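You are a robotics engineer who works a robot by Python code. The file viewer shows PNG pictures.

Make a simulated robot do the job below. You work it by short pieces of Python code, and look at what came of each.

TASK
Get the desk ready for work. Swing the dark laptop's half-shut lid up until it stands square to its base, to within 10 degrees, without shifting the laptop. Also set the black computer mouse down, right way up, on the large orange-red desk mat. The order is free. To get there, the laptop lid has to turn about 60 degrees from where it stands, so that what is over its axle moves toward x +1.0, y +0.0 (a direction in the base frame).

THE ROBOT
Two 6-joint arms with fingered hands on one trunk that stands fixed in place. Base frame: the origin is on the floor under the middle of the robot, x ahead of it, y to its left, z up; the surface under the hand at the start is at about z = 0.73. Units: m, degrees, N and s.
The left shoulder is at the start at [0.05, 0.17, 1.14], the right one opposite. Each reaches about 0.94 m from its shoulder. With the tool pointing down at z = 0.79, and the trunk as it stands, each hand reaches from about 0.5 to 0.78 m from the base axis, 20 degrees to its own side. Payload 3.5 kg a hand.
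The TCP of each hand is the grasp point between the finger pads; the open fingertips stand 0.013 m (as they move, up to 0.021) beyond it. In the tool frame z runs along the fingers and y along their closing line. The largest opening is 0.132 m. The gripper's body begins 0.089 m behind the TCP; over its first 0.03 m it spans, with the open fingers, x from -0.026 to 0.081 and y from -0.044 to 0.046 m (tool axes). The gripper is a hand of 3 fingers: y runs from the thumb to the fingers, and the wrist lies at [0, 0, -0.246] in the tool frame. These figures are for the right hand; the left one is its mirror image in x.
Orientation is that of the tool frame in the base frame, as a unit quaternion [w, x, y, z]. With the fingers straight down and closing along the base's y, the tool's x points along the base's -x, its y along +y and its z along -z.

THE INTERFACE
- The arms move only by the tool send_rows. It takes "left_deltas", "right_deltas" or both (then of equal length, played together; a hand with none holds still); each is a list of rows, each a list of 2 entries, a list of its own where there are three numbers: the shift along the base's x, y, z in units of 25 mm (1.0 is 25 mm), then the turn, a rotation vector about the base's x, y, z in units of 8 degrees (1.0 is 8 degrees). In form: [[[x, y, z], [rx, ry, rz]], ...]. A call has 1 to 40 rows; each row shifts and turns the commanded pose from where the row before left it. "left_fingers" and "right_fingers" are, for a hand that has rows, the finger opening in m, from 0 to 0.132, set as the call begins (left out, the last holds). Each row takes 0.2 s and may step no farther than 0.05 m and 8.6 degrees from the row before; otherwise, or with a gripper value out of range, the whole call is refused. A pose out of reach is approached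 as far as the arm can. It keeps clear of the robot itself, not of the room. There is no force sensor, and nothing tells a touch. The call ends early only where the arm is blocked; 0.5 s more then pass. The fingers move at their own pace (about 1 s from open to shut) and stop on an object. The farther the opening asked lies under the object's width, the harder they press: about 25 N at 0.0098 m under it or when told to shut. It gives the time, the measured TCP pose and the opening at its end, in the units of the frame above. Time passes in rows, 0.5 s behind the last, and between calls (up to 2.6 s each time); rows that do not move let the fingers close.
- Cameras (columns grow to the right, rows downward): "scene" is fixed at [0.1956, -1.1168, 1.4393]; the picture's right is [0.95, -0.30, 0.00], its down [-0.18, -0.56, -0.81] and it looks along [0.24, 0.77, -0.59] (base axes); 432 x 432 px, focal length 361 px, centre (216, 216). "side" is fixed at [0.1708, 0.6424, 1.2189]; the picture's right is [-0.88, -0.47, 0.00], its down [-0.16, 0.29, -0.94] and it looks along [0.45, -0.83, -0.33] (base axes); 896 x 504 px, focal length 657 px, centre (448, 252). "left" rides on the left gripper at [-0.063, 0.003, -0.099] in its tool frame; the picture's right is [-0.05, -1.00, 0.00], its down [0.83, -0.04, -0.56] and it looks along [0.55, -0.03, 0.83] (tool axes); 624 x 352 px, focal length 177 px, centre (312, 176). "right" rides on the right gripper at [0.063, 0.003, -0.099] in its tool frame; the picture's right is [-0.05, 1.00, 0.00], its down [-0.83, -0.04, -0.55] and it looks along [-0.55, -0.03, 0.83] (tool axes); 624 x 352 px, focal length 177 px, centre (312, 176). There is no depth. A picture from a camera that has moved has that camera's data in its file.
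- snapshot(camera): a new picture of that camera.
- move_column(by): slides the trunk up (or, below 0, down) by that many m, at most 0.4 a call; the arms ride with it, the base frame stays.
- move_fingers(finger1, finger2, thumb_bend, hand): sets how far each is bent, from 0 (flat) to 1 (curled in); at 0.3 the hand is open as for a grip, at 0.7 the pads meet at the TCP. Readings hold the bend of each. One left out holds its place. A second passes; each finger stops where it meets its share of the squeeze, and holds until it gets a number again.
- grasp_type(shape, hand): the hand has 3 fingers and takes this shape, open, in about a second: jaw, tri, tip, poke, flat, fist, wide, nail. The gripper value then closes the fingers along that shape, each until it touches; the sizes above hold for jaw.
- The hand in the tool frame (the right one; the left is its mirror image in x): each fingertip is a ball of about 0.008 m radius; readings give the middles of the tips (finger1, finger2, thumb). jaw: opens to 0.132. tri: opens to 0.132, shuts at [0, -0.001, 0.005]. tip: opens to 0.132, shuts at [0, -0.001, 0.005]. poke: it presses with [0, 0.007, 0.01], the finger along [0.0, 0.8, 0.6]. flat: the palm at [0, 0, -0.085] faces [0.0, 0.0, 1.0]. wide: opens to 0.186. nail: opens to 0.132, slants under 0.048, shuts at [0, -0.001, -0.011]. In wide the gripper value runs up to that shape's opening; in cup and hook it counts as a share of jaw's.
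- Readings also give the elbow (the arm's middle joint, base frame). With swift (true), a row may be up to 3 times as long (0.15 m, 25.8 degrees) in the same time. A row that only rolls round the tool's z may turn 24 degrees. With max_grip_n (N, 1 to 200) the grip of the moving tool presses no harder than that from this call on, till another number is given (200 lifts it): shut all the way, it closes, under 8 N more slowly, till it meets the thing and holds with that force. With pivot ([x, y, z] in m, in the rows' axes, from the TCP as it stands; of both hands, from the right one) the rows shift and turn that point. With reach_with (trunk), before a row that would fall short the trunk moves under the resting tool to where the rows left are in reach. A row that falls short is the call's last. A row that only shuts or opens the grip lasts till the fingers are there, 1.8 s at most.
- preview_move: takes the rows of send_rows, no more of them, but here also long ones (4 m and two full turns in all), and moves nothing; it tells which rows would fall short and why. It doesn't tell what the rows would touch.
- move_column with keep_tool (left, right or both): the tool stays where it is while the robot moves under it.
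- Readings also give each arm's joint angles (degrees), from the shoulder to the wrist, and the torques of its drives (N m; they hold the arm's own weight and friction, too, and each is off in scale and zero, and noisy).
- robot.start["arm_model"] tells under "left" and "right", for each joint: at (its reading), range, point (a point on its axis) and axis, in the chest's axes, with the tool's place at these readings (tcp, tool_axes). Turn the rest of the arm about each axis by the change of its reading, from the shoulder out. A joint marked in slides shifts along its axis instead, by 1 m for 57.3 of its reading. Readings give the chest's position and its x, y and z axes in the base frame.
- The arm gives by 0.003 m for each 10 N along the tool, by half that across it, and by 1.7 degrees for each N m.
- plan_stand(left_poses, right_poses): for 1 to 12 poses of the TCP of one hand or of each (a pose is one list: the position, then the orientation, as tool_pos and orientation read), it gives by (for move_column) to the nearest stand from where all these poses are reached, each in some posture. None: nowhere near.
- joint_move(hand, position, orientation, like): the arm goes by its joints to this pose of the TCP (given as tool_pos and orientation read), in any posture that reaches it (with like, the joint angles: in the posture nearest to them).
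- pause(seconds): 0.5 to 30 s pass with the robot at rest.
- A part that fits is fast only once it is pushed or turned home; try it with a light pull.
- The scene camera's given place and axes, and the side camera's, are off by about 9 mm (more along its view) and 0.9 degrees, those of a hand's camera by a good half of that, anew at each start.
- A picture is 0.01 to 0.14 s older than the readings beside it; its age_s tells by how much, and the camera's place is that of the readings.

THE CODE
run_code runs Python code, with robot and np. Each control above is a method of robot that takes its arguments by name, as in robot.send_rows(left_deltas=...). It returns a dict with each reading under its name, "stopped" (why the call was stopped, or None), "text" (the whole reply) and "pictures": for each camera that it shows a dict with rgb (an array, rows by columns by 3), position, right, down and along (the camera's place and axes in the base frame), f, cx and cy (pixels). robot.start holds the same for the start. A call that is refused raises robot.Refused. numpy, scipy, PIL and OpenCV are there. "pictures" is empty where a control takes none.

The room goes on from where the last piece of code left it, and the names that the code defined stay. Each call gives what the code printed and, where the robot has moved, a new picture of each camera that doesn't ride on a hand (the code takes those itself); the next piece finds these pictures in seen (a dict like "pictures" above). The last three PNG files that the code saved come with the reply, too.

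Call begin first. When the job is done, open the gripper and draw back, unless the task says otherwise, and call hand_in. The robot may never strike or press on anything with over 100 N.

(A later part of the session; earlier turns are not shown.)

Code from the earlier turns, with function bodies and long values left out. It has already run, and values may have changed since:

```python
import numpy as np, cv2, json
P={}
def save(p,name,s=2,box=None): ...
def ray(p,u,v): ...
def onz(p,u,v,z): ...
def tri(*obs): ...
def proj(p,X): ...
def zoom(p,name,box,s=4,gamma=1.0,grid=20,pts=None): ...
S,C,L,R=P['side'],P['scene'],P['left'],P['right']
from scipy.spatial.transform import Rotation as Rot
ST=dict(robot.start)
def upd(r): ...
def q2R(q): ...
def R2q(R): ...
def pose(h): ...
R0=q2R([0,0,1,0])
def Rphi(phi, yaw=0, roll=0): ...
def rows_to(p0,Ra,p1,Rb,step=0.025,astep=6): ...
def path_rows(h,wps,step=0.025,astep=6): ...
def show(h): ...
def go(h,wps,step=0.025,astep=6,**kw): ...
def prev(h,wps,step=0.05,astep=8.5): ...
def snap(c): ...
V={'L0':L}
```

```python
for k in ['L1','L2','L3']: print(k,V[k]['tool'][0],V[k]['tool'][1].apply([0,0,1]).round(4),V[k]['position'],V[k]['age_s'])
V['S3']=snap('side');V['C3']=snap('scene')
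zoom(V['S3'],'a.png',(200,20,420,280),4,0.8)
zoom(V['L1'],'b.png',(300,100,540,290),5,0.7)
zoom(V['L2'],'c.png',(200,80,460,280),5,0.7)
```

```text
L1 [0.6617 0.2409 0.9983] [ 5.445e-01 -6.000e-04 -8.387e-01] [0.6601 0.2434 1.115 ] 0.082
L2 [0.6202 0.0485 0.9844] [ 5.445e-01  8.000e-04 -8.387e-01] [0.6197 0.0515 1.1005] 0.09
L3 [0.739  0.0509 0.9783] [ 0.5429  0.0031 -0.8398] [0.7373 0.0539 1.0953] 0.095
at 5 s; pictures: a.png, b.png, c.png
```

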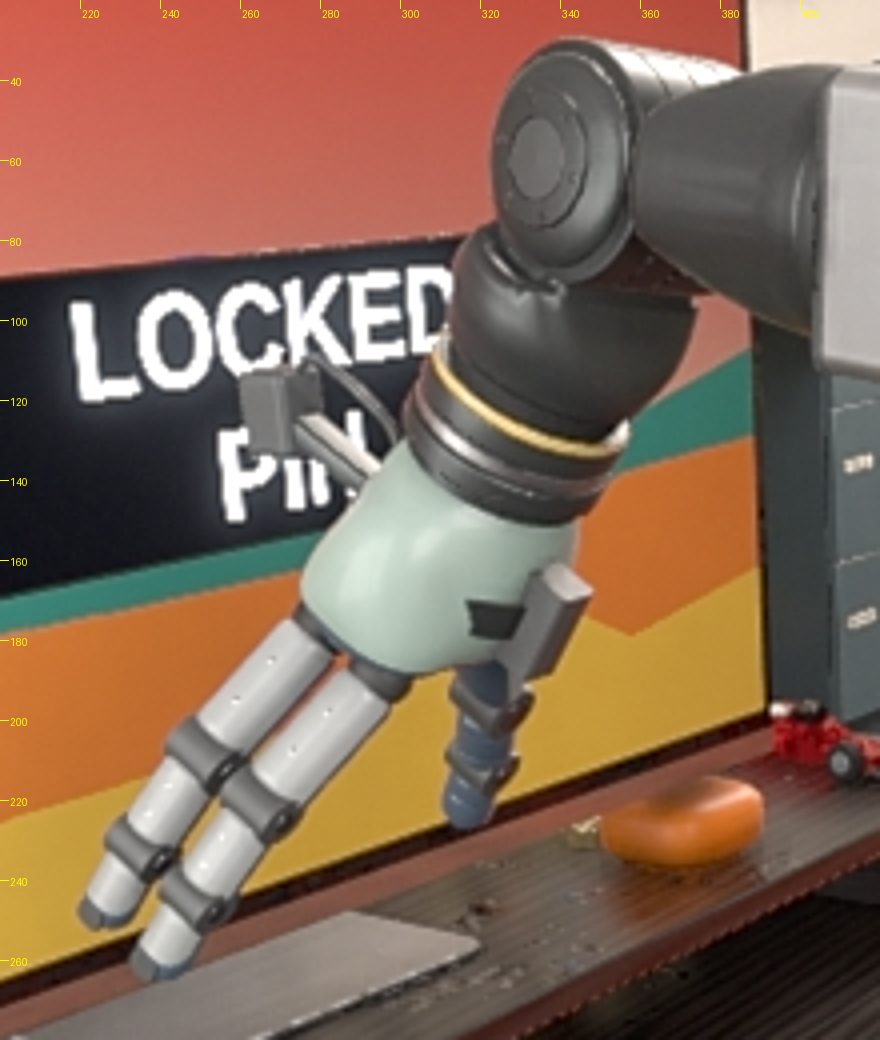

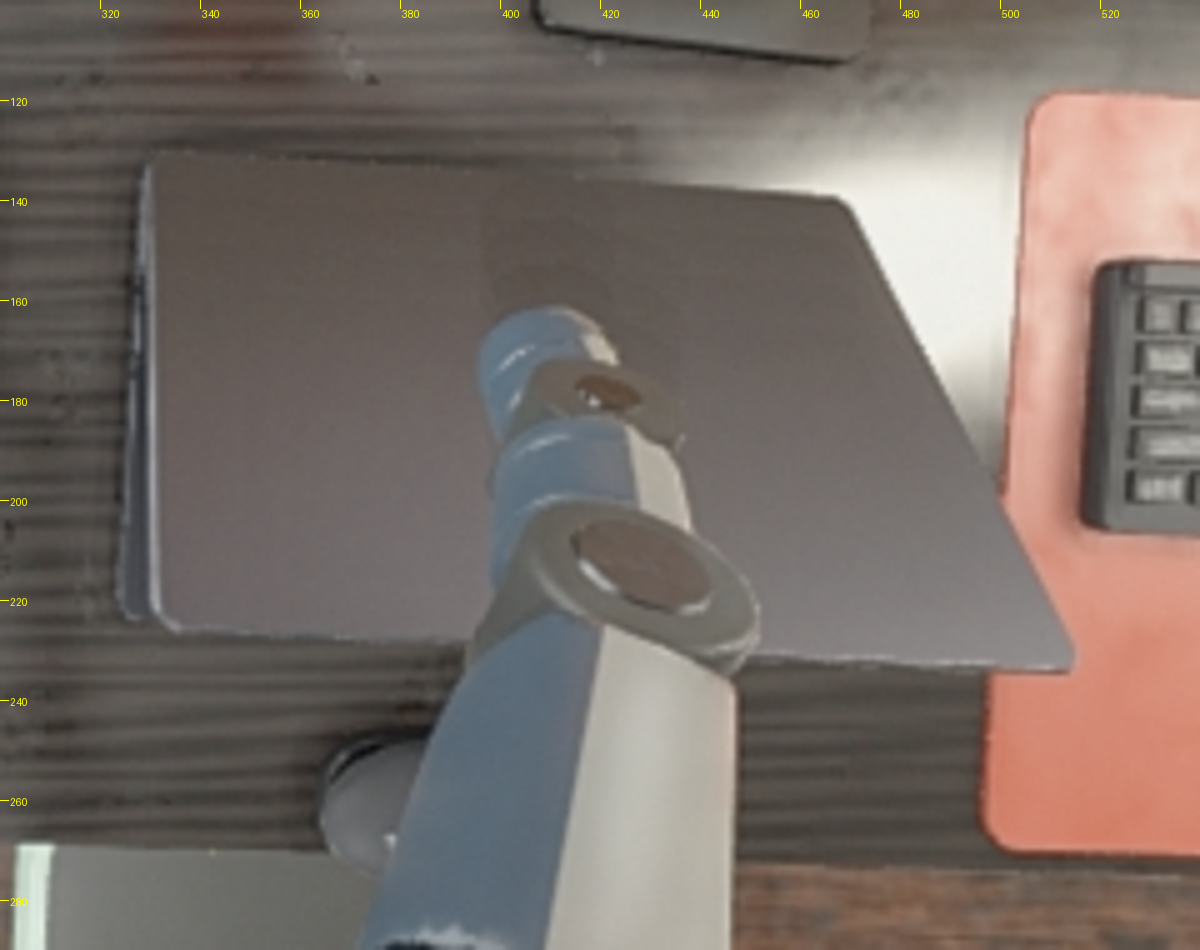

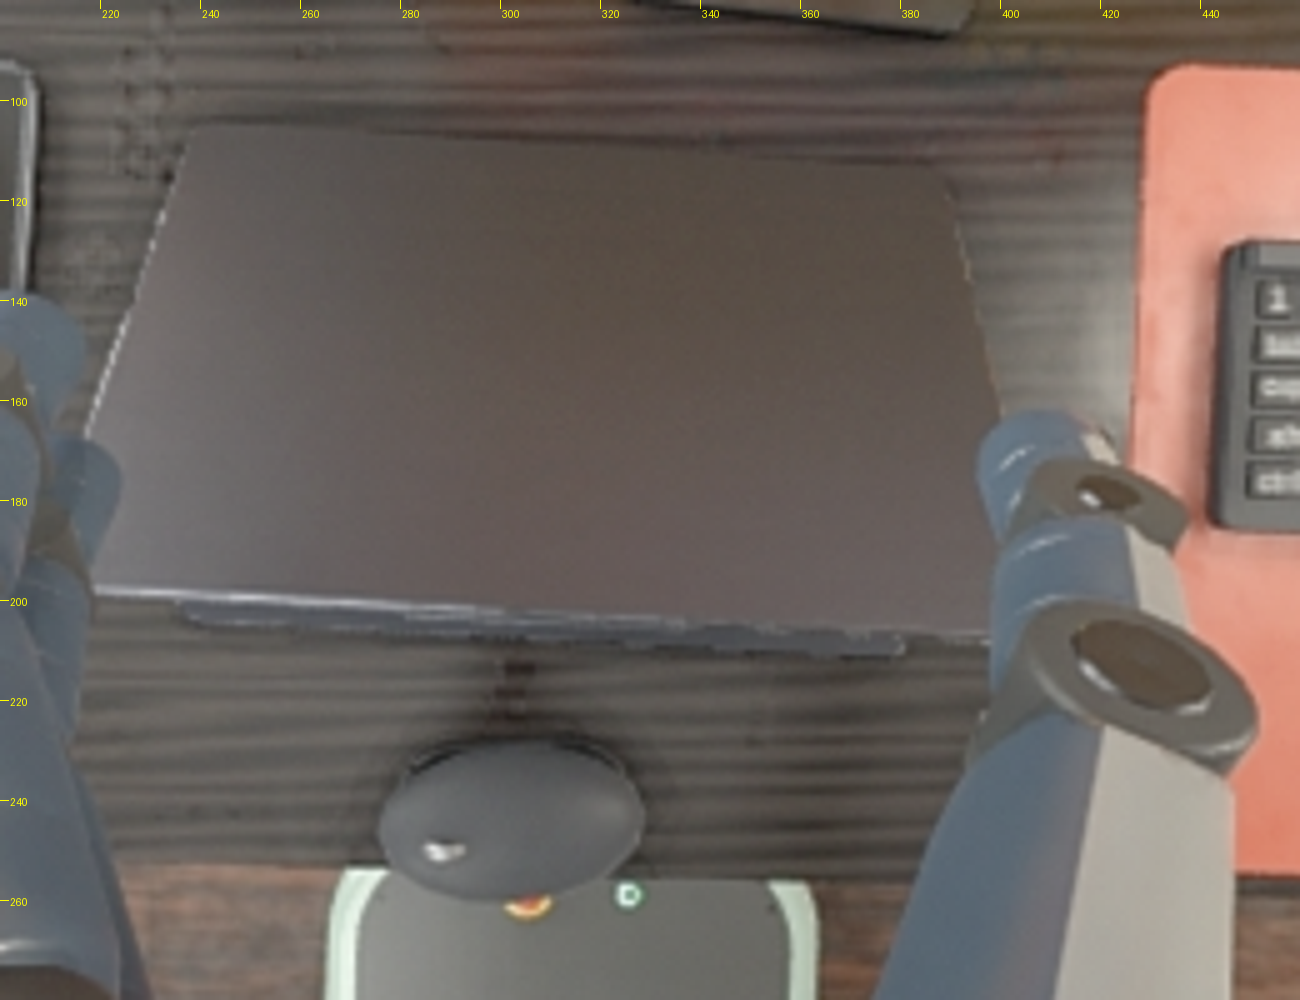

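```python
from scipy.optimize import least_squares
V.update(S=S,C=C,R=R)
OBS={
'hL':dict(L0=(337,24.5),L1=(330,130),L2=(238.5,104),L3=(235.5,160.5),S=(205,447),C=(243,154),R=(492,131.5)),
'hR':dict(L0=(468,36),L1=(469,139.5),L2=(388,113),L3=(388,171),S=(364,342),C=(273,191),R=(390,134.5)),
'TL':dict(L0=(331,116.5),L1=(331,226),S=(311.5,414.5),C=(206,138.3),R=(581,63.5)),
'TR':dict(L0=(459,124.5),L1=(516,234),S=(455,309),C=(229,173.5),R=(426.5,68.5)),
'wheel':dict(L0=(363,147.3),L2=(288.5,250),S=(457.5,446),R=(518,2)),
'mBL':dict(L1=(506,118),L2=(429.5,92.5),L3=(430,147.5),L0=(519,8),R=(357,151.5),S=(366,325),C=(299,206)),
'mFL':dict(L1=(496,270),L0=(445,151),R=(370,6),S=(556,370),C=(204.5,224)),
'bFL':dict(L2=(235,204),L1=(323,224),L0=(326.5,116),C=(199,163),R=(534,48)),
'bFR':dict(L2=(381,211),S=(474,381.5),C=(221,203),R=(406,53)),
}
def corr(p,e):
    B=np.array([p['right'],p['down'],p['along']]).T
    B2=B@Rot.from_rotvec(e[3:]).as_matrix()
    q=dict(p); q['position']=np.array(p['position'])+B@e[:3]; q['right'],q['down'],q['along']=B2.T; return q
cams='LRSC'; sig={'L':(.003,.005),'R':(.003,.005),'S':(.006,.009),'C':(.006,.009)}
def BA(OBS,fixed=[]):
    names=list(OBS)
    x0=np.concatenate([np.zeros(24)]+[tri(*[(V[k],*uv) for k,uv in OBS[n].items()])[0] for n in names])
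    def res(x):
        E={c:x[6*i:6*i+6] for i,c in enumerate(cams)}; r=[]
        Q={k:corr(V[k],E[k[0]]) for k in V}
        for c in cams: r+=list(E[c][:3]/sig[c][0])+list(E[c][3:]/sig[c][1])
        for i,n in enumerate(names):
            for k,uv in OBS[n].items(): r+=list((proj(Q[k],x[24+3*i:27+3*i])-uv)/(1.5 if k[0]=='S' else 0.9))
        for k,X,uv,s in fixed: r+=list((proj(Q[k],X)-uv)/s)
        return np.array(r)
    s=least_squares(res,x0,loss='soft_l1')
    E={c:s.x[6*i:6*i+6] for i,c in enumerate(cams)}
    X={n:s.x[24+3*i:27+3*i] for i,n in enumerate(names)}
    print('rms',np.sqrt(np.mean(s.fun**2)))
    for c in cams: print(c,(E[c][:3]*1000).round(1),np.degrees(E[c][3:]).round(2))
    for n in names: print(n,X[n].round(4))
    return E,X
E,X=BA(OBS)
def cc(p,c): return corr(p,E[c])
pp,Rr=V['L3']['tool']
tips=[pp+Rr.apply(t) for t in ST['left_fingertips']]
zoom(cc(V['S3'],'S'),'a.png',(200,150,380,290),6,0.8,pts=tips)
zoom(cc(V['L3'],'L'),'b.png',(160,100,460,240),4,0.8,pts=tips)
```

```text
rms 0.6949144023312233
L [-0.9 -1.4 -7.6] [ 0.06  0.07 -0.2 ]
R [-1.6 -0.   0.7] [-0.03  0.17 -0.4 ]
S [-0.9 -0.4 -6. ] [ 0.34 -0.73  0.11]
C [ 2.1 -2.8 -4.8] [ 0.33  0.66 -0.19]
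hL [0.7572 0.1995 0.7405]
hR [ 0.7528 -0.1105  0.7417]
TL [0.5798 0.2015 0.8405]
TR [ 0.5762 -0.1065  0.8403]
wheel [0.4711 0.0833 0.7659]
mBL [ 0.8094 -0.2058  0.7275]
mFL [ 0.4562 -0.2069  0.7249]
bFL [0.5507 0.2025 0.7296]
bFR [ 0.5472 -0.1097  0.7305]
at 5 s; pictures: a.png, b.png
```

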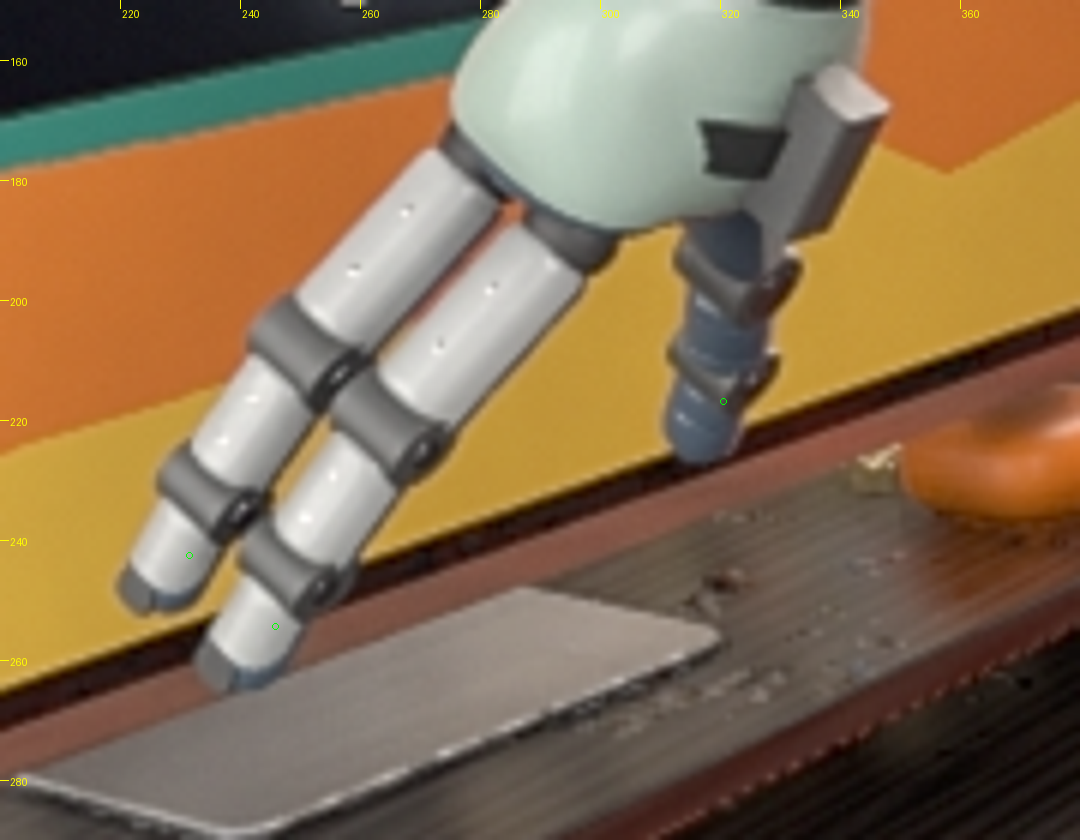

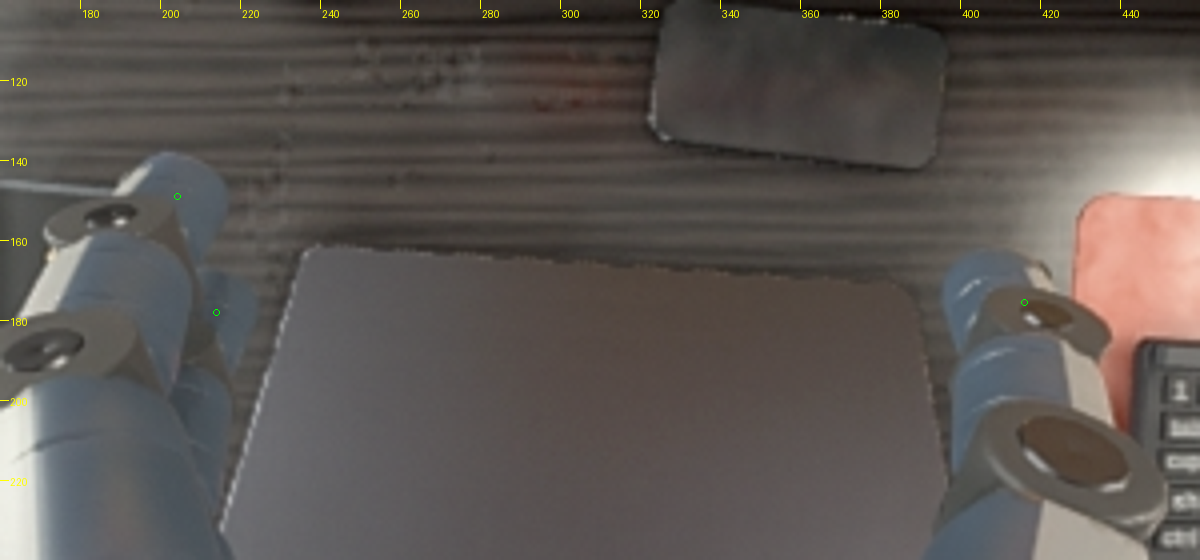

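```python
V['S3']=V['S3']
fixed=[('S3',tips[0],(226.5,246),2),('S3',tips[1],(239.5,258),2),('S3',tips[2],(317,222),2),
       ('L3',tips[0],(203,151.5),2),('L3',tips[1],(211.5,180),2),('L3',tips[2],(409,175),2)]
st=robot.start
tl=[np.array(st['left_tool_pos'])+q2R(st['left_orientation']).apply(t) for t in st['left_fingertips']]
tr=[np.array(st['right_tool_pos'])+q2R(st['right_orientation']).apply(t) for t in st['right_fingertips']]
E,X=BA(OBS,fixed)
zoom(cc(S,'S'),'a.png',(80,10,560,140),3,0.8,pts=tl+tr)
zoom(cc(R,'R'),'b.png',(160,100,460,240),4,0.8,pts=tr)
zoom(cc(V['C3'],'C'),'c.png',(220,60,320,140),8,0.8,pts=tr+tips)
```

```text
rms 0.746753278578798
L [  2.4  -2.4 -10.1] [-0.16  0.04 -0.08]
R [-3.8  0.1 -0.3] [-0.    0.16 -0.32]
S [ 1.1 -1.  -2.6] [ 0.5  -0.66  0.42]
C [ 2.  -2.9 -5.2] [ 0.36  0.68 -0.15]
hL [0.7567 0.1956 0.7442]
hR [ 0.752  -0.1134  0.7446]
TL [0.5796 0.1979 0.8431]
TR [ 0.5755 -0.1096  0.843 ]
wheel [0.4709 0.0803 0.7686]
mBL [ 0.8083 -0.2088  0.73  ]
mFL [ 0.4556 -0.2094  0.7282]
bFL [0.5506 0.1994 0.7323]
bFR [ 0.5466 -0.1126  0.7336]
at 5 s; pictures: a.png, b.png, c.png
```

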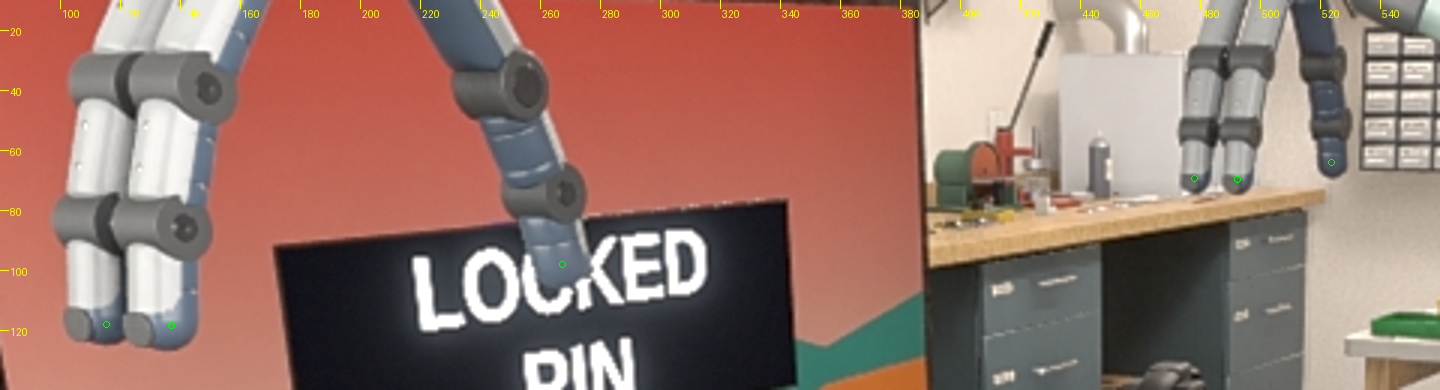

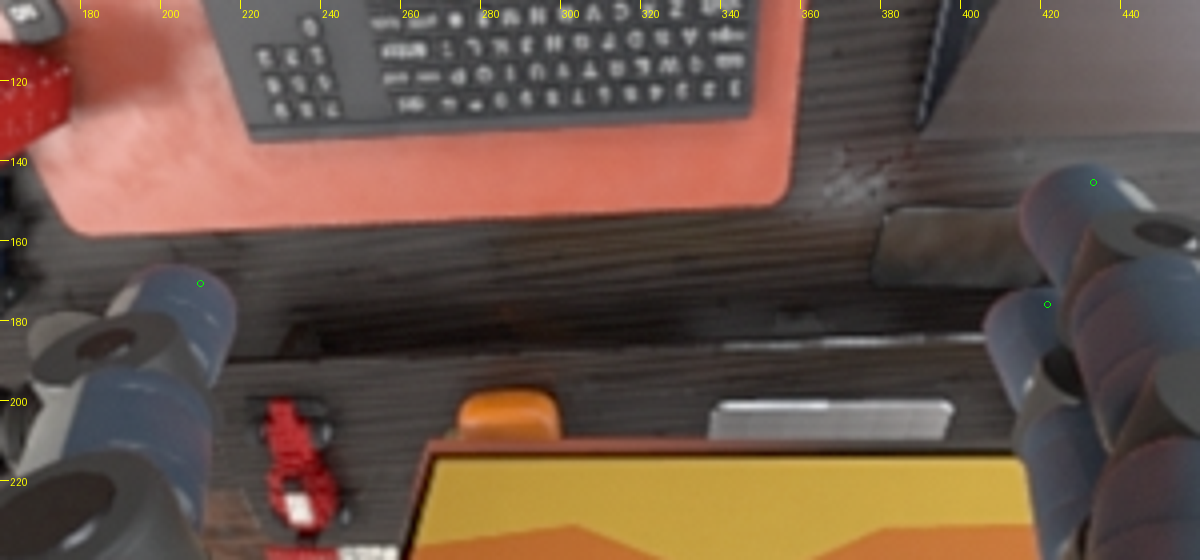

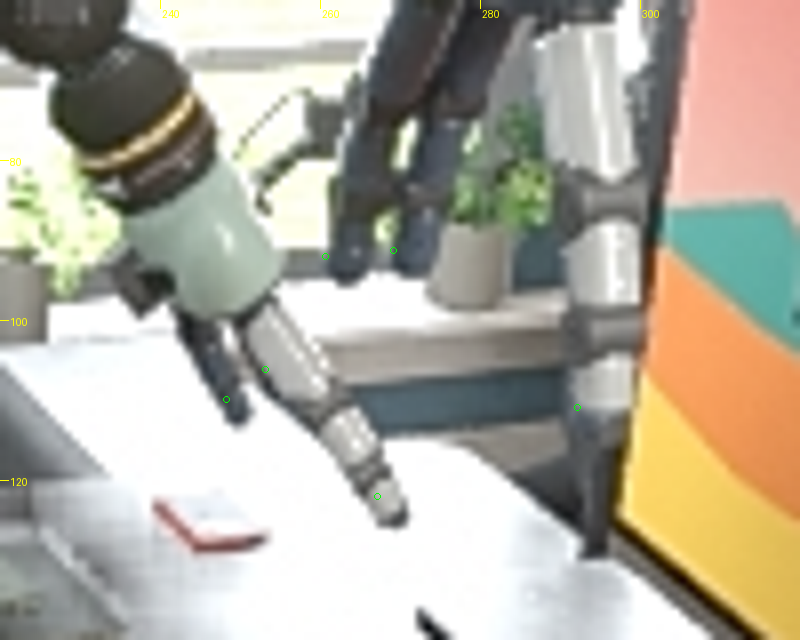

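```python
CMD={'left':[np.array([0.7395,0.0505,0.978]),Rphi(57)],'right':[np.array([0.6064,-0.3405,1.166]),R0]}
def path_rows(h,wps,step=0.025,astep=6,commit=False):
    p,Rr=CMD[h]; rows=[]
    for p1,R1 in wps:
        if R1 is None: R1=Rr
        rows+=rows_to(p,Rr,p1,R1,step,astep); p=np.array(p1,float);Rr=R1
    if commit: CMD[h]=[p,Rr]
    return rows
def go(h,wps,step=0.025,astep=6,**kw):
    rows=path_rows(h,wps,step,astep,commit=True)
    for i in range(0,len(rows),40):
        r=upd(robot.send_rows(**{h+'_deltas':rows[i:i+40]},**kw))
        if r['stopped']:
            print(r['text']); CMD[h]=list(pose(h)); break
    show(h); print('  err mm',((pose(h)[0]-CMD[h][0])*1000).round(1),'deg',(pose(h)[1]*CMD[h][1].inv()).as_rotvec(degrees=True).round(2)); return r
go('left',[((0.62,0.04,0.96),Rphi(57))],left_fingers=0.004)
r=upd(robot.move_column(by=0.07)); print(r['text'])
for h in CMD: CMD[h][0]=CMD[h][0]+[0,0,0.07]
H=np.array([0.751,0.043,0.739])
def tcp_for(th,phi,r=0.185,off=0.008):
    t=np.radians(th); u=np.array([-np.cos(t),0,np.sin(t)]); n=np.array([np.sin(t),0,np.cos(t)])
    B=H+r*u-off*n; Rr=Rphi(phi)
    return B-Rr.apply([-0.012,0.008,0.005]),Rr
for th in [24,29,45,60,75,90]: print(th,tcp_for(th,20)[0].round(3))
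wps=[((0.56,0.035,0.91),Rphi(45)),((0.545,0.035,0.85),Rphi(30)),((0.55,0.035,0.81),Rphi(20))]+[tcp_for(th,20) for th in [24,29,40,50,60,70,80,90]]
prev('left',wps)
```

```text
left pos [0.62   0.0392 0.96  ] z [ 0.546 -0.002 -0.838] y [-0.005  1.    -0.006] w 0.0975 J [-16.7, 93.5, 0.0, 2.0, -10.1, -61.8, 109.3] T [-0.6, 10.48, 0.69, 1.83, -0.05, 0.5, -0.06] chest 1.1388
  err mm [ 0.  -0.8  0. ] deg [-0.32 -0.1   0.26]
time_s: 8.5
left_tool_pos: [0.6196, 0.0387, 1.0294]
left_orientation: [0.284, -0.003, 0.959, -0.002]
left_grip_width: 0.0548
left_shape: jaw
left_bend: [0.55, 0.55, 0.52]
left_fingertips: [[-0.0122, 0.0316, 0.0045], [0.0113, 0.032, 0.0056], [-0.0005, -0.0394, 0.0047]]
left_joint angles: [-16.7, 93.8, 0.0, 2.0, -10.0, -62.2, 109.3]
left_joint torques: [-1.09, 11.0, 0.63, 1.29, -0.21, 0.49, -0.05]
left_elbow: [0.3879, 0.0659, 1.2298]
right_tool_pos: [0.6069, -0.3403, 1.2366]
right_orientation: [-0.001, 0.0, 1.0, 0.0]
right_grip_width: 0.1318
right_shape: jaw
right_bend: [0.3, 0.3, 0.3]
right_fingertips: [[0.0117, 0.074, 0.0046], [-0.012, 0.0739, 0.0049], [-0.0001, -0.0749, 0.0042]]
right_joint angles: [17.0, 115.4, 0.0, 12.9, 0.0, -115.4, -107.0]
right_joint torques: [1.99, 12.7, -0.9, 11.46, 0.19, 0.13, 0.16]
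right_elbow: [0.52, -0.3149, 1.4397]
trunk travel left (down, up): [-0.695, 0.015]
chest position: [0.0003, 0.0016, 1.2062]
chest axes: [[1.0, 0.0, -0.0001], [0.0, 1.0, 0.0003], [0.0001, -0.0003, 1.0]]
24 [0.57  0.035 0.797]
29 [0.577 0.035 0.812]
45 [0.606 0.035 0.855]
60 [0.643 0.035 0.886]
75 [0.687 0.035 0.906]
90 [0.734 0.035 0.914]
left hand would fall short: row 2, 3, 4, 5, 6, 7 (row 2: joint 3 at its end (1 is at the shoulder); short by 0.044 m and 4.0 degrees; another posture of the arm reaches the last pose; with reach_with the robot looks for a place from which the rows are in reach)
left fingertips at the last pose, as now bent (base frame): [[0.742, 0.066, 0.924], [0.734, 0.066, 0.901], [0.738, -0.006, 0.913]]
at 8 s; pictures: scene, side
```

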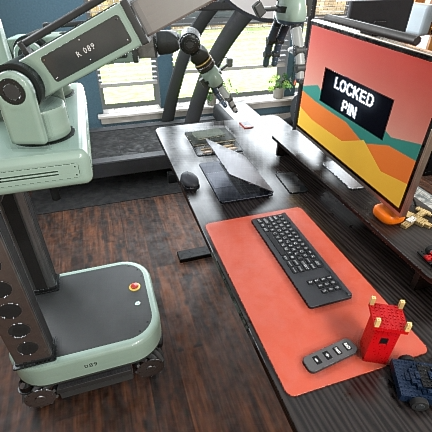

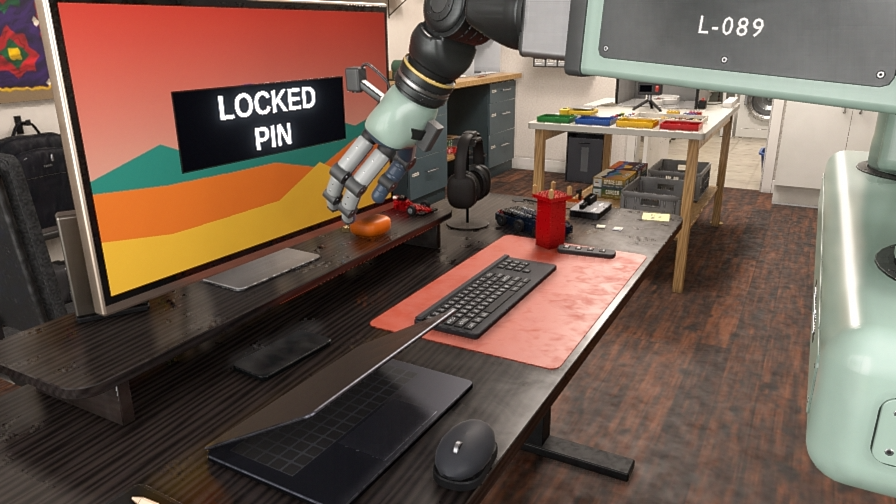

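```python
r=upd(robot.pause(seconds=2)); print(ST['left_grip_width'],ST['left_fingertips'],ST['left_bend'])
app=[((0.60,-0.04,0.93),Rphi(52)),((0.545,-0.05,0.87),Rphi(45)),((0.545,-0.04,0.825),Rphi(30)),((0.55,-0.02,0.81),Rphi(20)),((0.55,0.035,0.805),Rphi(20))]
prev('left',app+[tcp_for(th,20) for th in [24,29,40,50,60,70,80,90]])
```

```text
0.0022 [[-0.0125, 0.0103, 0.0057], [0.0121, 0.0088, 0.0056], [0.0004, -0.0121, 0.0039]] [0.69, 0.69, 0.69]
left hand would fall short: row 6, 7, 8, 9, 10, 11 (row 6: joint 3, 6 at its end (1 is at the shoulder); short by 0.003 m and 1.0 degrees; another posture of the arm reaches the last pose; with reach_with the robot looks for a place from which the rows are in reach)
left fingertips at the last pose, as now bent (base frame): [[0.743, 0.044, 0.924], [0.735, 0.044, 0.901], [0.737, 0.023, 0.913]]
at 12 s; pictures: scene, side
```

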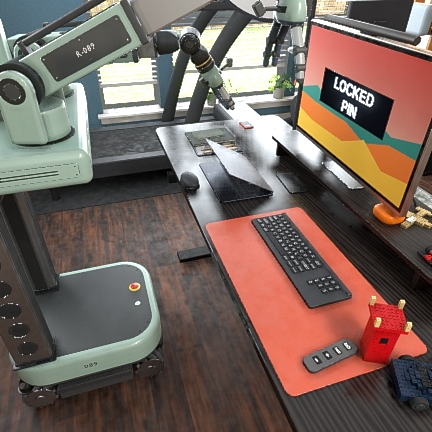

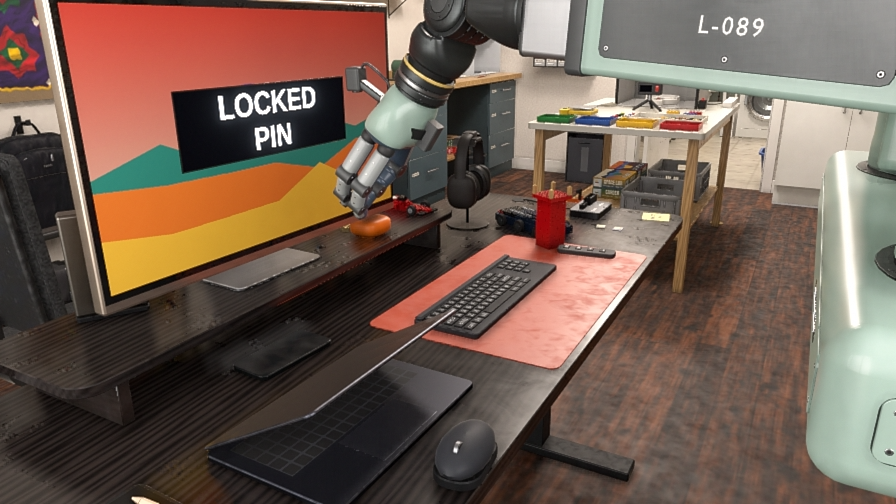

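```python
AM=robot.start['arm_model']
def FK(h,q,chest=None):
    m=AM[h]; T=np.eye(4)
    for i in range(7):
        a=np.array(m['axis'][i]);pt=np.array(m['point'][i]);d=q[i]-m['at'][i];M=np.eye(4)
        if np.linalg.norm(a)<.5: continue
        a=a/np.linalg.norm(a)
        if m['slides'][i]: M[:3,3]=a*d/57.3
        else:
            Rm=Rot.from_rotvec(a*np.radians(d)).as_matrix();M[:3,:3]=Rm;M[:3,3]=pt-Rm@pt
        T=T@M
    ch=np.array(ST['chest position'] if chest is None else chest)
    return ch+T[:3,:3]@m['tcp']+T[:3,3], Rot.from_matrix(T[:3,:3]@np.array(m['tool_axes']).T)
def IK(h,p,Rr,q0,chest=None):
    idx=[0,1,3,4,5,6]
    def f(x):
        q=np.zeros(7);q[idx]=x;a,b=FK(h,q,chest)
        return np.concatenate([a-p,0.2*(b*Rr.inv()).as_rotvec()])
    s=least_squares(f,np.array(q0,float)[idx]);q=np.zeros(7);q[idx]=s.x;return q
print(FK('left',ST['left_joint angles'])[0],ST['left_tool_pos'])
app=[((0.68,0.03,1.0),Rphi(5)),((0.60,0.02,0.94),Rphi(5)),((0.555,0.01,0.88),Rphi(10)),((0.545,0.01,0.83),Rphi(17)),((0.55,0.035,0.805),Rphi(20))]
q=[-20,60,0,1,40,30,45]
qs=[]
for p,Rr in app+[tcp_for(th,20) for th in [24,29,40,50,60,70,80,90,95]]:
    q=IK('left',np.array(p),Rr,q);print(np.round(p,3),q.round(1)); qs.append(q)
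q0=np.array(ST['left_joint angles'])
for s in np.linspace(0,1,6): print(FK('left',q0+(qs[0]-q0)*s)[0].round(3))
```

```text
[0.61907643 0.04053982 1.0307238 ] [0.6196, 0.0387, 1.0296]
[0.68 0.03 1.  ] [-20.2  65.6   0.    1.7  48.4  27.4  46.9]
[0.6  0.02 0.94] [-26.5  54.2   0.   -0.   44.6  39.3  55.2]
[0.555 0.01  0.88 ] [-31.6  47.3   0.   -0.   49.6  42.8  55.4]
[0.545 0.01  0.83 ] [-31.9  45.1   0.    0.7  54.1  38.6  53.2]
[0.55  0.035 0.805] [-27.   43.5   0.    1.   48.9  34.5  56.5]
[0.57  0.035 0.797] [-25.4  44.4   0.    2.1  47.7  33.   56.6]
[0.577 0.035 0.812] [-24.9  46.3   0.    1.7  49.2  31.5  54.4]
[0.595 0.035 0.842] [-23.5  50.7   0.    1.3  53.1  28.   48.8]
[0.617 0.035 0.866] [-22.2  54.7   0.    1.4  57.7  24.8  42.8]
[0.643 0.035 0.886] [-20.7  58.4   0.    1.9  63.2  21.9  36. ]
[0.671 0.035 0.901] [-19.3  61.7   0.    2.8  69.1  19.4  28.9]
[0.702 0.035 0.91 ] [-18.   64.3   0.    4.1  74.8  17.5  22.2]
[0.734 0.035 0.914] [-16.8  66.2   0.    5.5  79.7  16.   16.7]
[0.75  0.035 0.914] [-16.3  66.9   0.    6.4  81.5  15.4  14.5]
[0.619 0.041 1.031]
[ 0.644 -0.02   1.015]
[ 0.664 -0.056  1.014]
[ 0.679 -0.059  1.018]
[ 0.687 -0.028  1.015]
[0.68 0.03 1.  ]
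at 12 s; pictures: none, as the robot has not moved
```

```python
r=upd(robot.joint_move(hand='left',position=[0.68,0.03,1.0],orientation=R2q(Rphi(5)),like=qs[0].round(1).tolist()))
show('left'); CMD['left']=[np.array([0.68,0.03,1.0]),Rphi(5)]
app=[((0.605,0.01,0.94),Rphi(5)),((0.555,-0.01,0.88),Rphi(10)),((0.545,0.0,0.83),Rphi(17)),((0.55,0.035,0.805),Rphi(20))]
prev('left',app+[tcp_for(th,20) for th in [24,29,40,50,60,70,80,90]])
V['L4']=snap('left'); zoom(V['L4'],'a.png',(0,0,624,352),2,0.8,grid=40)
```

```text
left pos [0.68   0.0303 0.9999] z [ 0.997 -0.002 -0.083] y [ 0.001  1.    -0.004] w 0.0022 J [-19.9, 65.7, 0.0, 1.7, 47.7, 27.3, 47.7] T [-1.24, 9.69, 0.6, -9.86, -0.26, 0.84, -0.06] chest 1.2062
every row is in reach
left fingertips at the last pose, as now bent (base frame): [[0.744, 0.045, 0.924], [0.736, 0.045, 0.901], [0.738, 0.024, 0.913]]
at 14 s; pictures: scene, side, a.png
```

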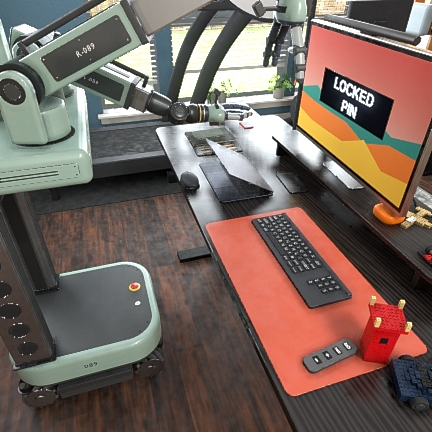

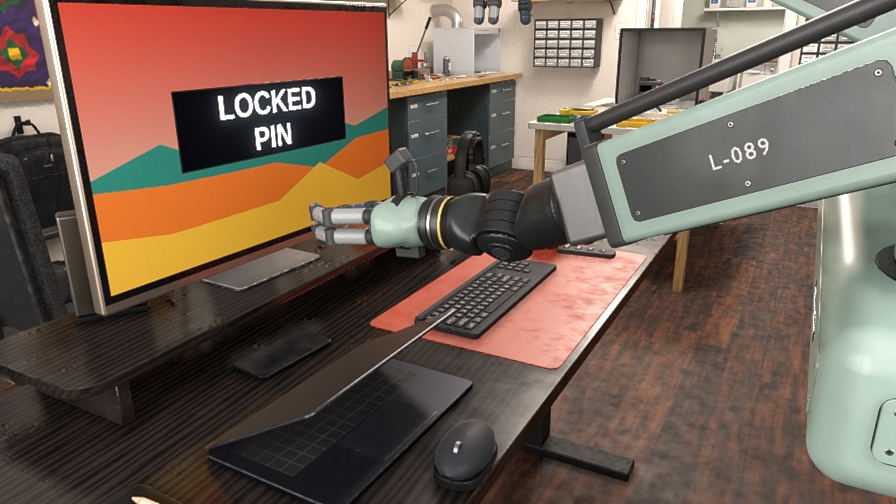

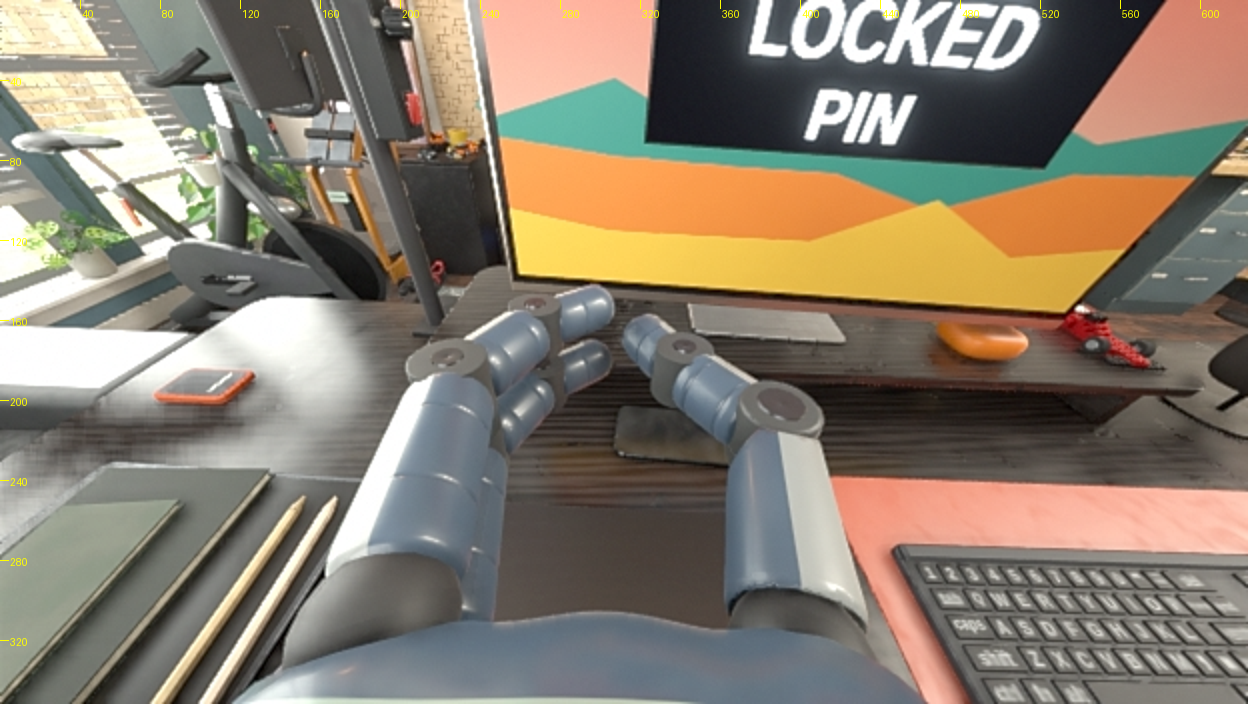

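```python
go('left',app[:2],step=0.025)
V['L5']=snap('left'); zoom(cc(V['L5'],'L'),'a.png',(0,0,624,352),2,0.8,grid=40,pts=list(X.values()))
```

```text
left pos [ 0.5554 -0.011   0.8803] z [ 0.985 -0.    -0.17 ] y [-0.     1.    -0.003] w 0.0022 J [-34.4, 48.5, 0.0, 0.4, 53.7, 43.7, 52.4] T [-1.02, 7.96, 0.64, -16.1, -0.34, 0.71, -0.02] chest 1.2063
  err mm [ 0.4 -1.   0.3] deg [-0.16 -0.18  0.01]
at 16 s; pictures: scene, side, a.png
```

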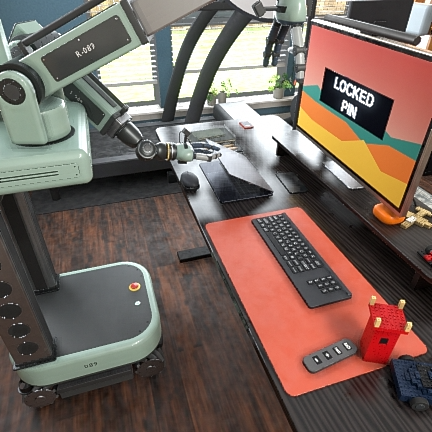

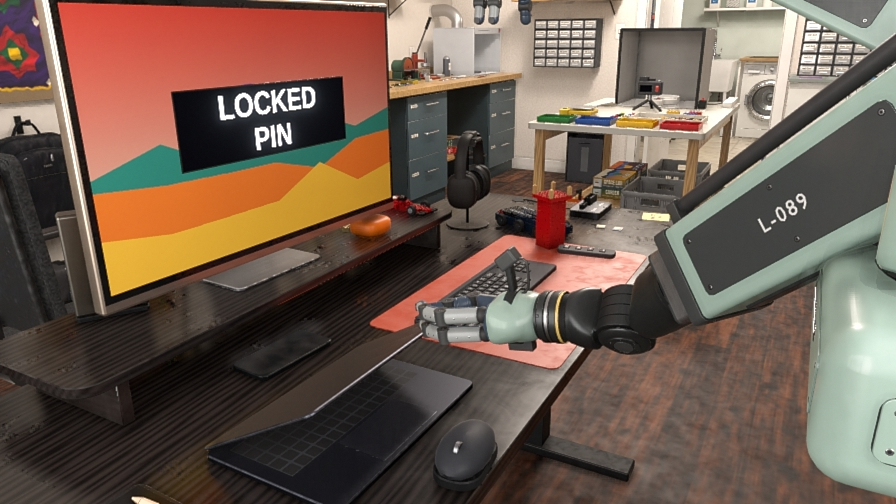

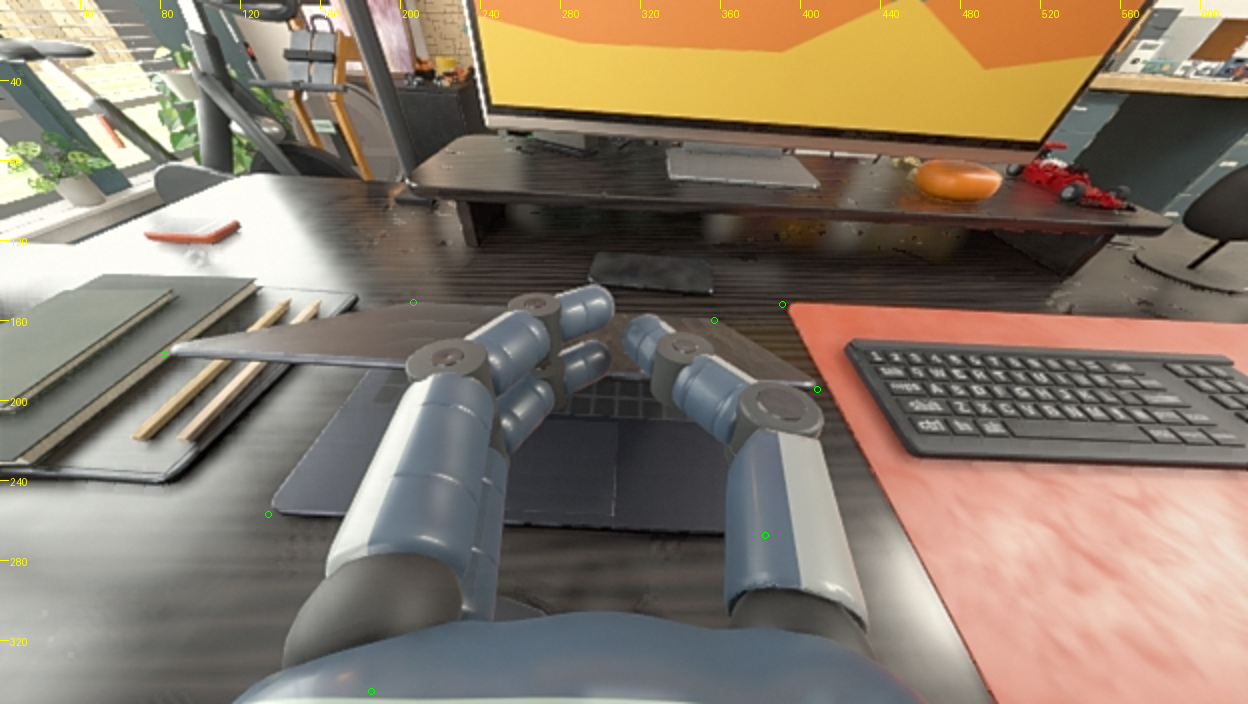

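```python
go('left',app[2:]+[tcp_for(24.5,20)],step=0.012)
V['L6']=snap('left'); zoom(cc(V['L6'],'L'),'a.png',(0,0,624,352),2,0.8,grid=40,pts=list(X.values()))
V['S6']=snap('side'); zoom(cc(V['S6'],'S'),'b.png',(180,260,600,504),3,0.7,pts=list(X.values()))
```

```text
left pos [0.5712 0.0354 0.7982] z [ 0.939 -0.003 -0.343] y [ 0.002  1.    -0.003] w 0.0022 J [-24.8, 44.6, 0.0, 1.9, 46.7, 32.5, 57.3] T [-0.44, 8.84, 0.72, -17.1, -0.14, 0.69, 0.02] chest 1.2062
  err mm [ 0.7  0.4 -0.7] deg [-0.19  0.04 -0.13]
at 19 s; pictures: scene, side, a.png, b.png
```

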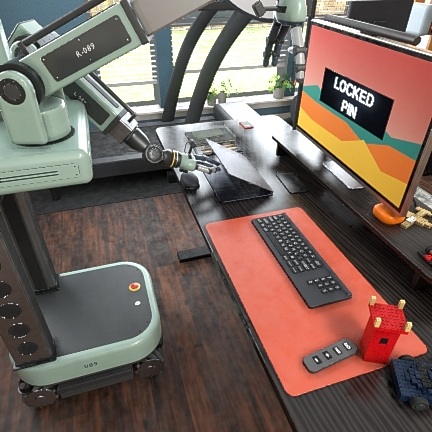

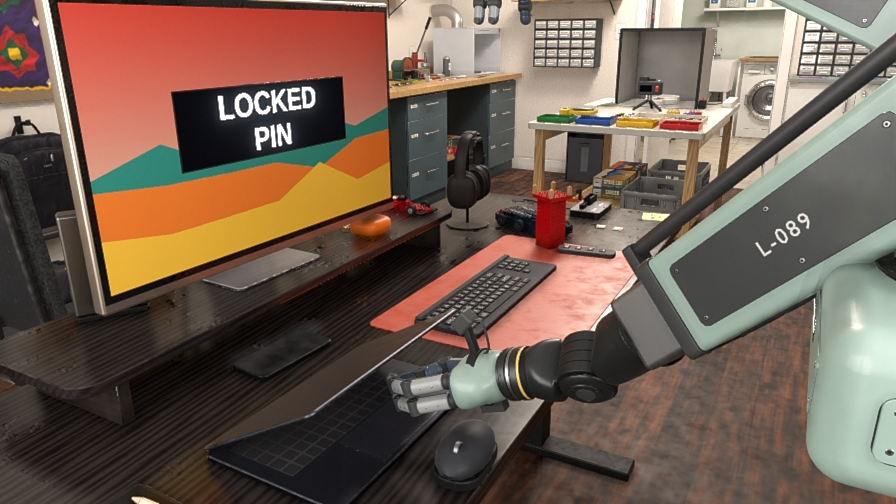

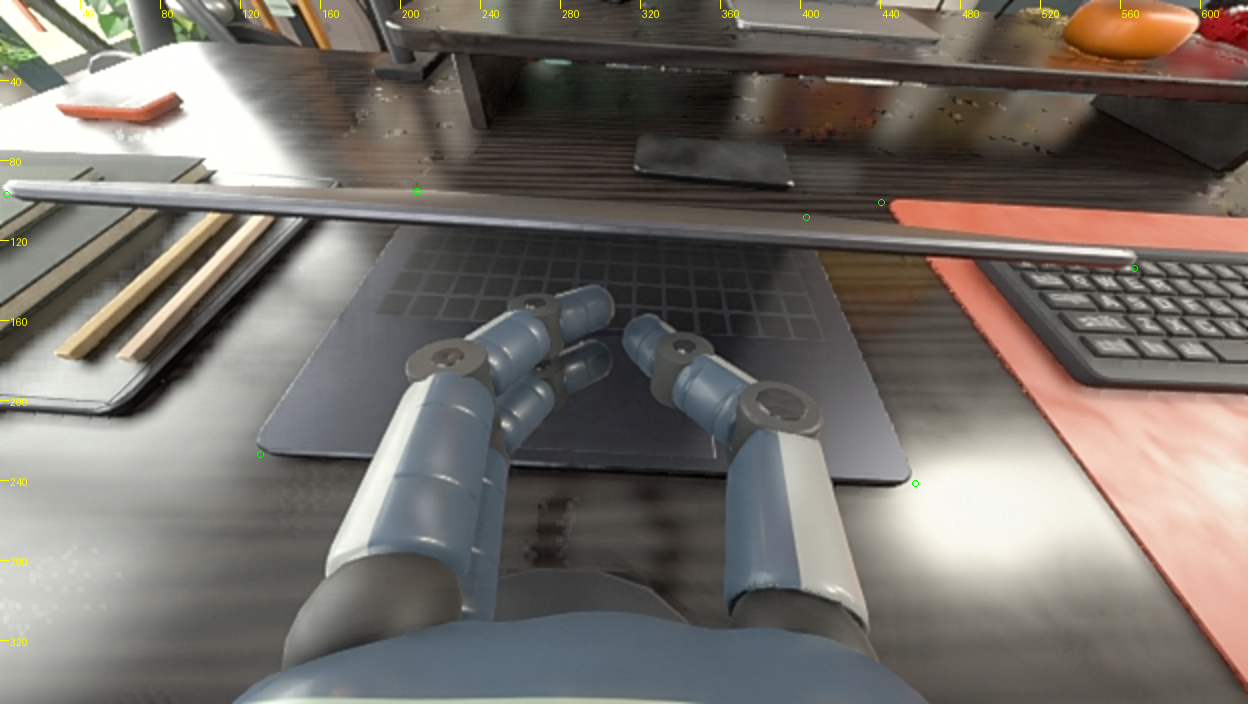

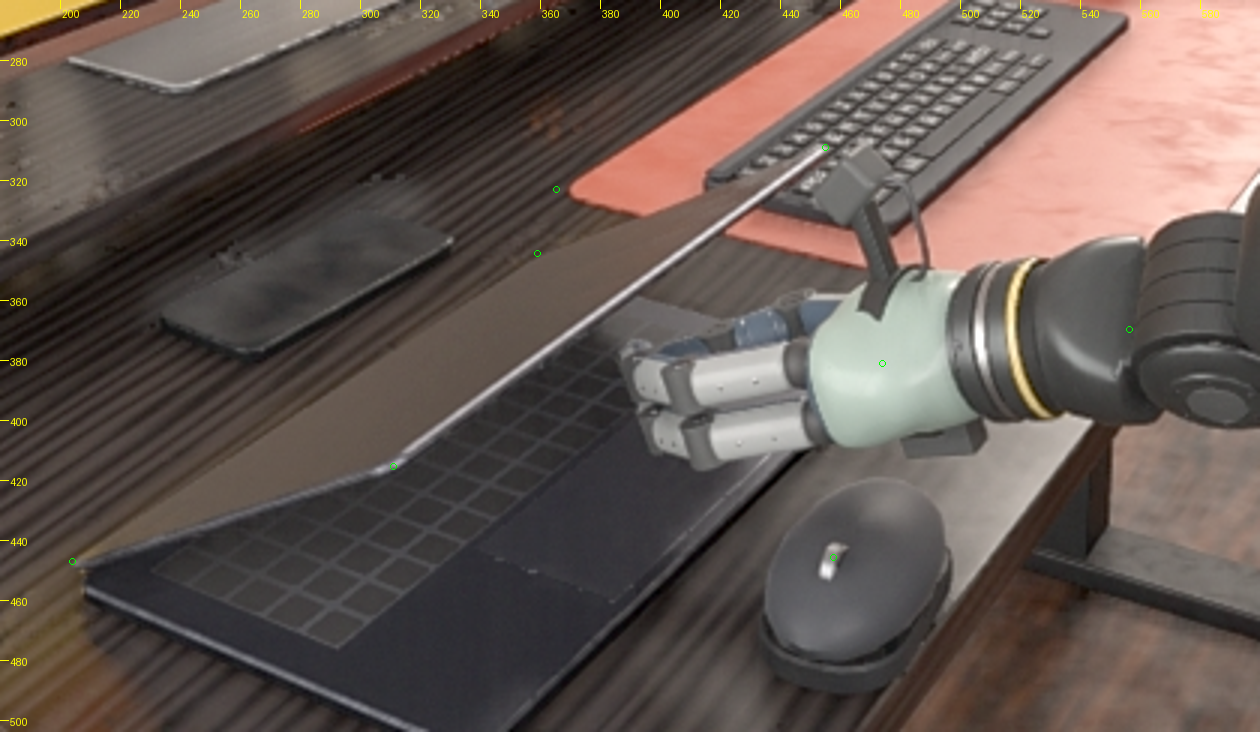

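```python
def arc(a,b,phi=20,d=1.5,r=0.183):
    n=int(np.ceil(abs(b-a)/d)); return [tcp_for(t,phi,r) for t in np.linspace(a,b,n+1)[1:]]
go('left',arc(24.5,40,d=1.2))
def look(tag):
    V['L'+tag]=snap('left'); zoom(cc(V['L'+tag],'L'),'a.png',(0,0,624,352),2,0.8,grid=40,pts=list(X.values()))
    V['S'+tag]=snap('side'); zoom(cc(V['S'+tag],'S'),'b.png',(160,220,580,504),3,0.7,pts=list(X.values()))
    V['C'+tag]=snap('scene'); zoom(cc(V['C'+tag],'C'),'c.png',(160,90,320,240),6,0.7,pts=list(X.values()))
look('7')
```

```text
left pos [0.5956 0.0347 0.8406] z [ 0.939 -0.003 -0.344] y [ 0.002  1.    -0.003] w 0.0036 J [-23.1, 50.6, 0.0, 1.3, 52.1, 27.6, 49.8] T [-0.07, 11.88, 0.53, -16.64, -0.63, 1.88, 0.11] chest 1.2062
  err mm [-1.3 -0.3 -0.3] deg [-0.19  0.11 -0.13]
at 22 s; pictures: scene, side, a.png, b.png, c.png
```

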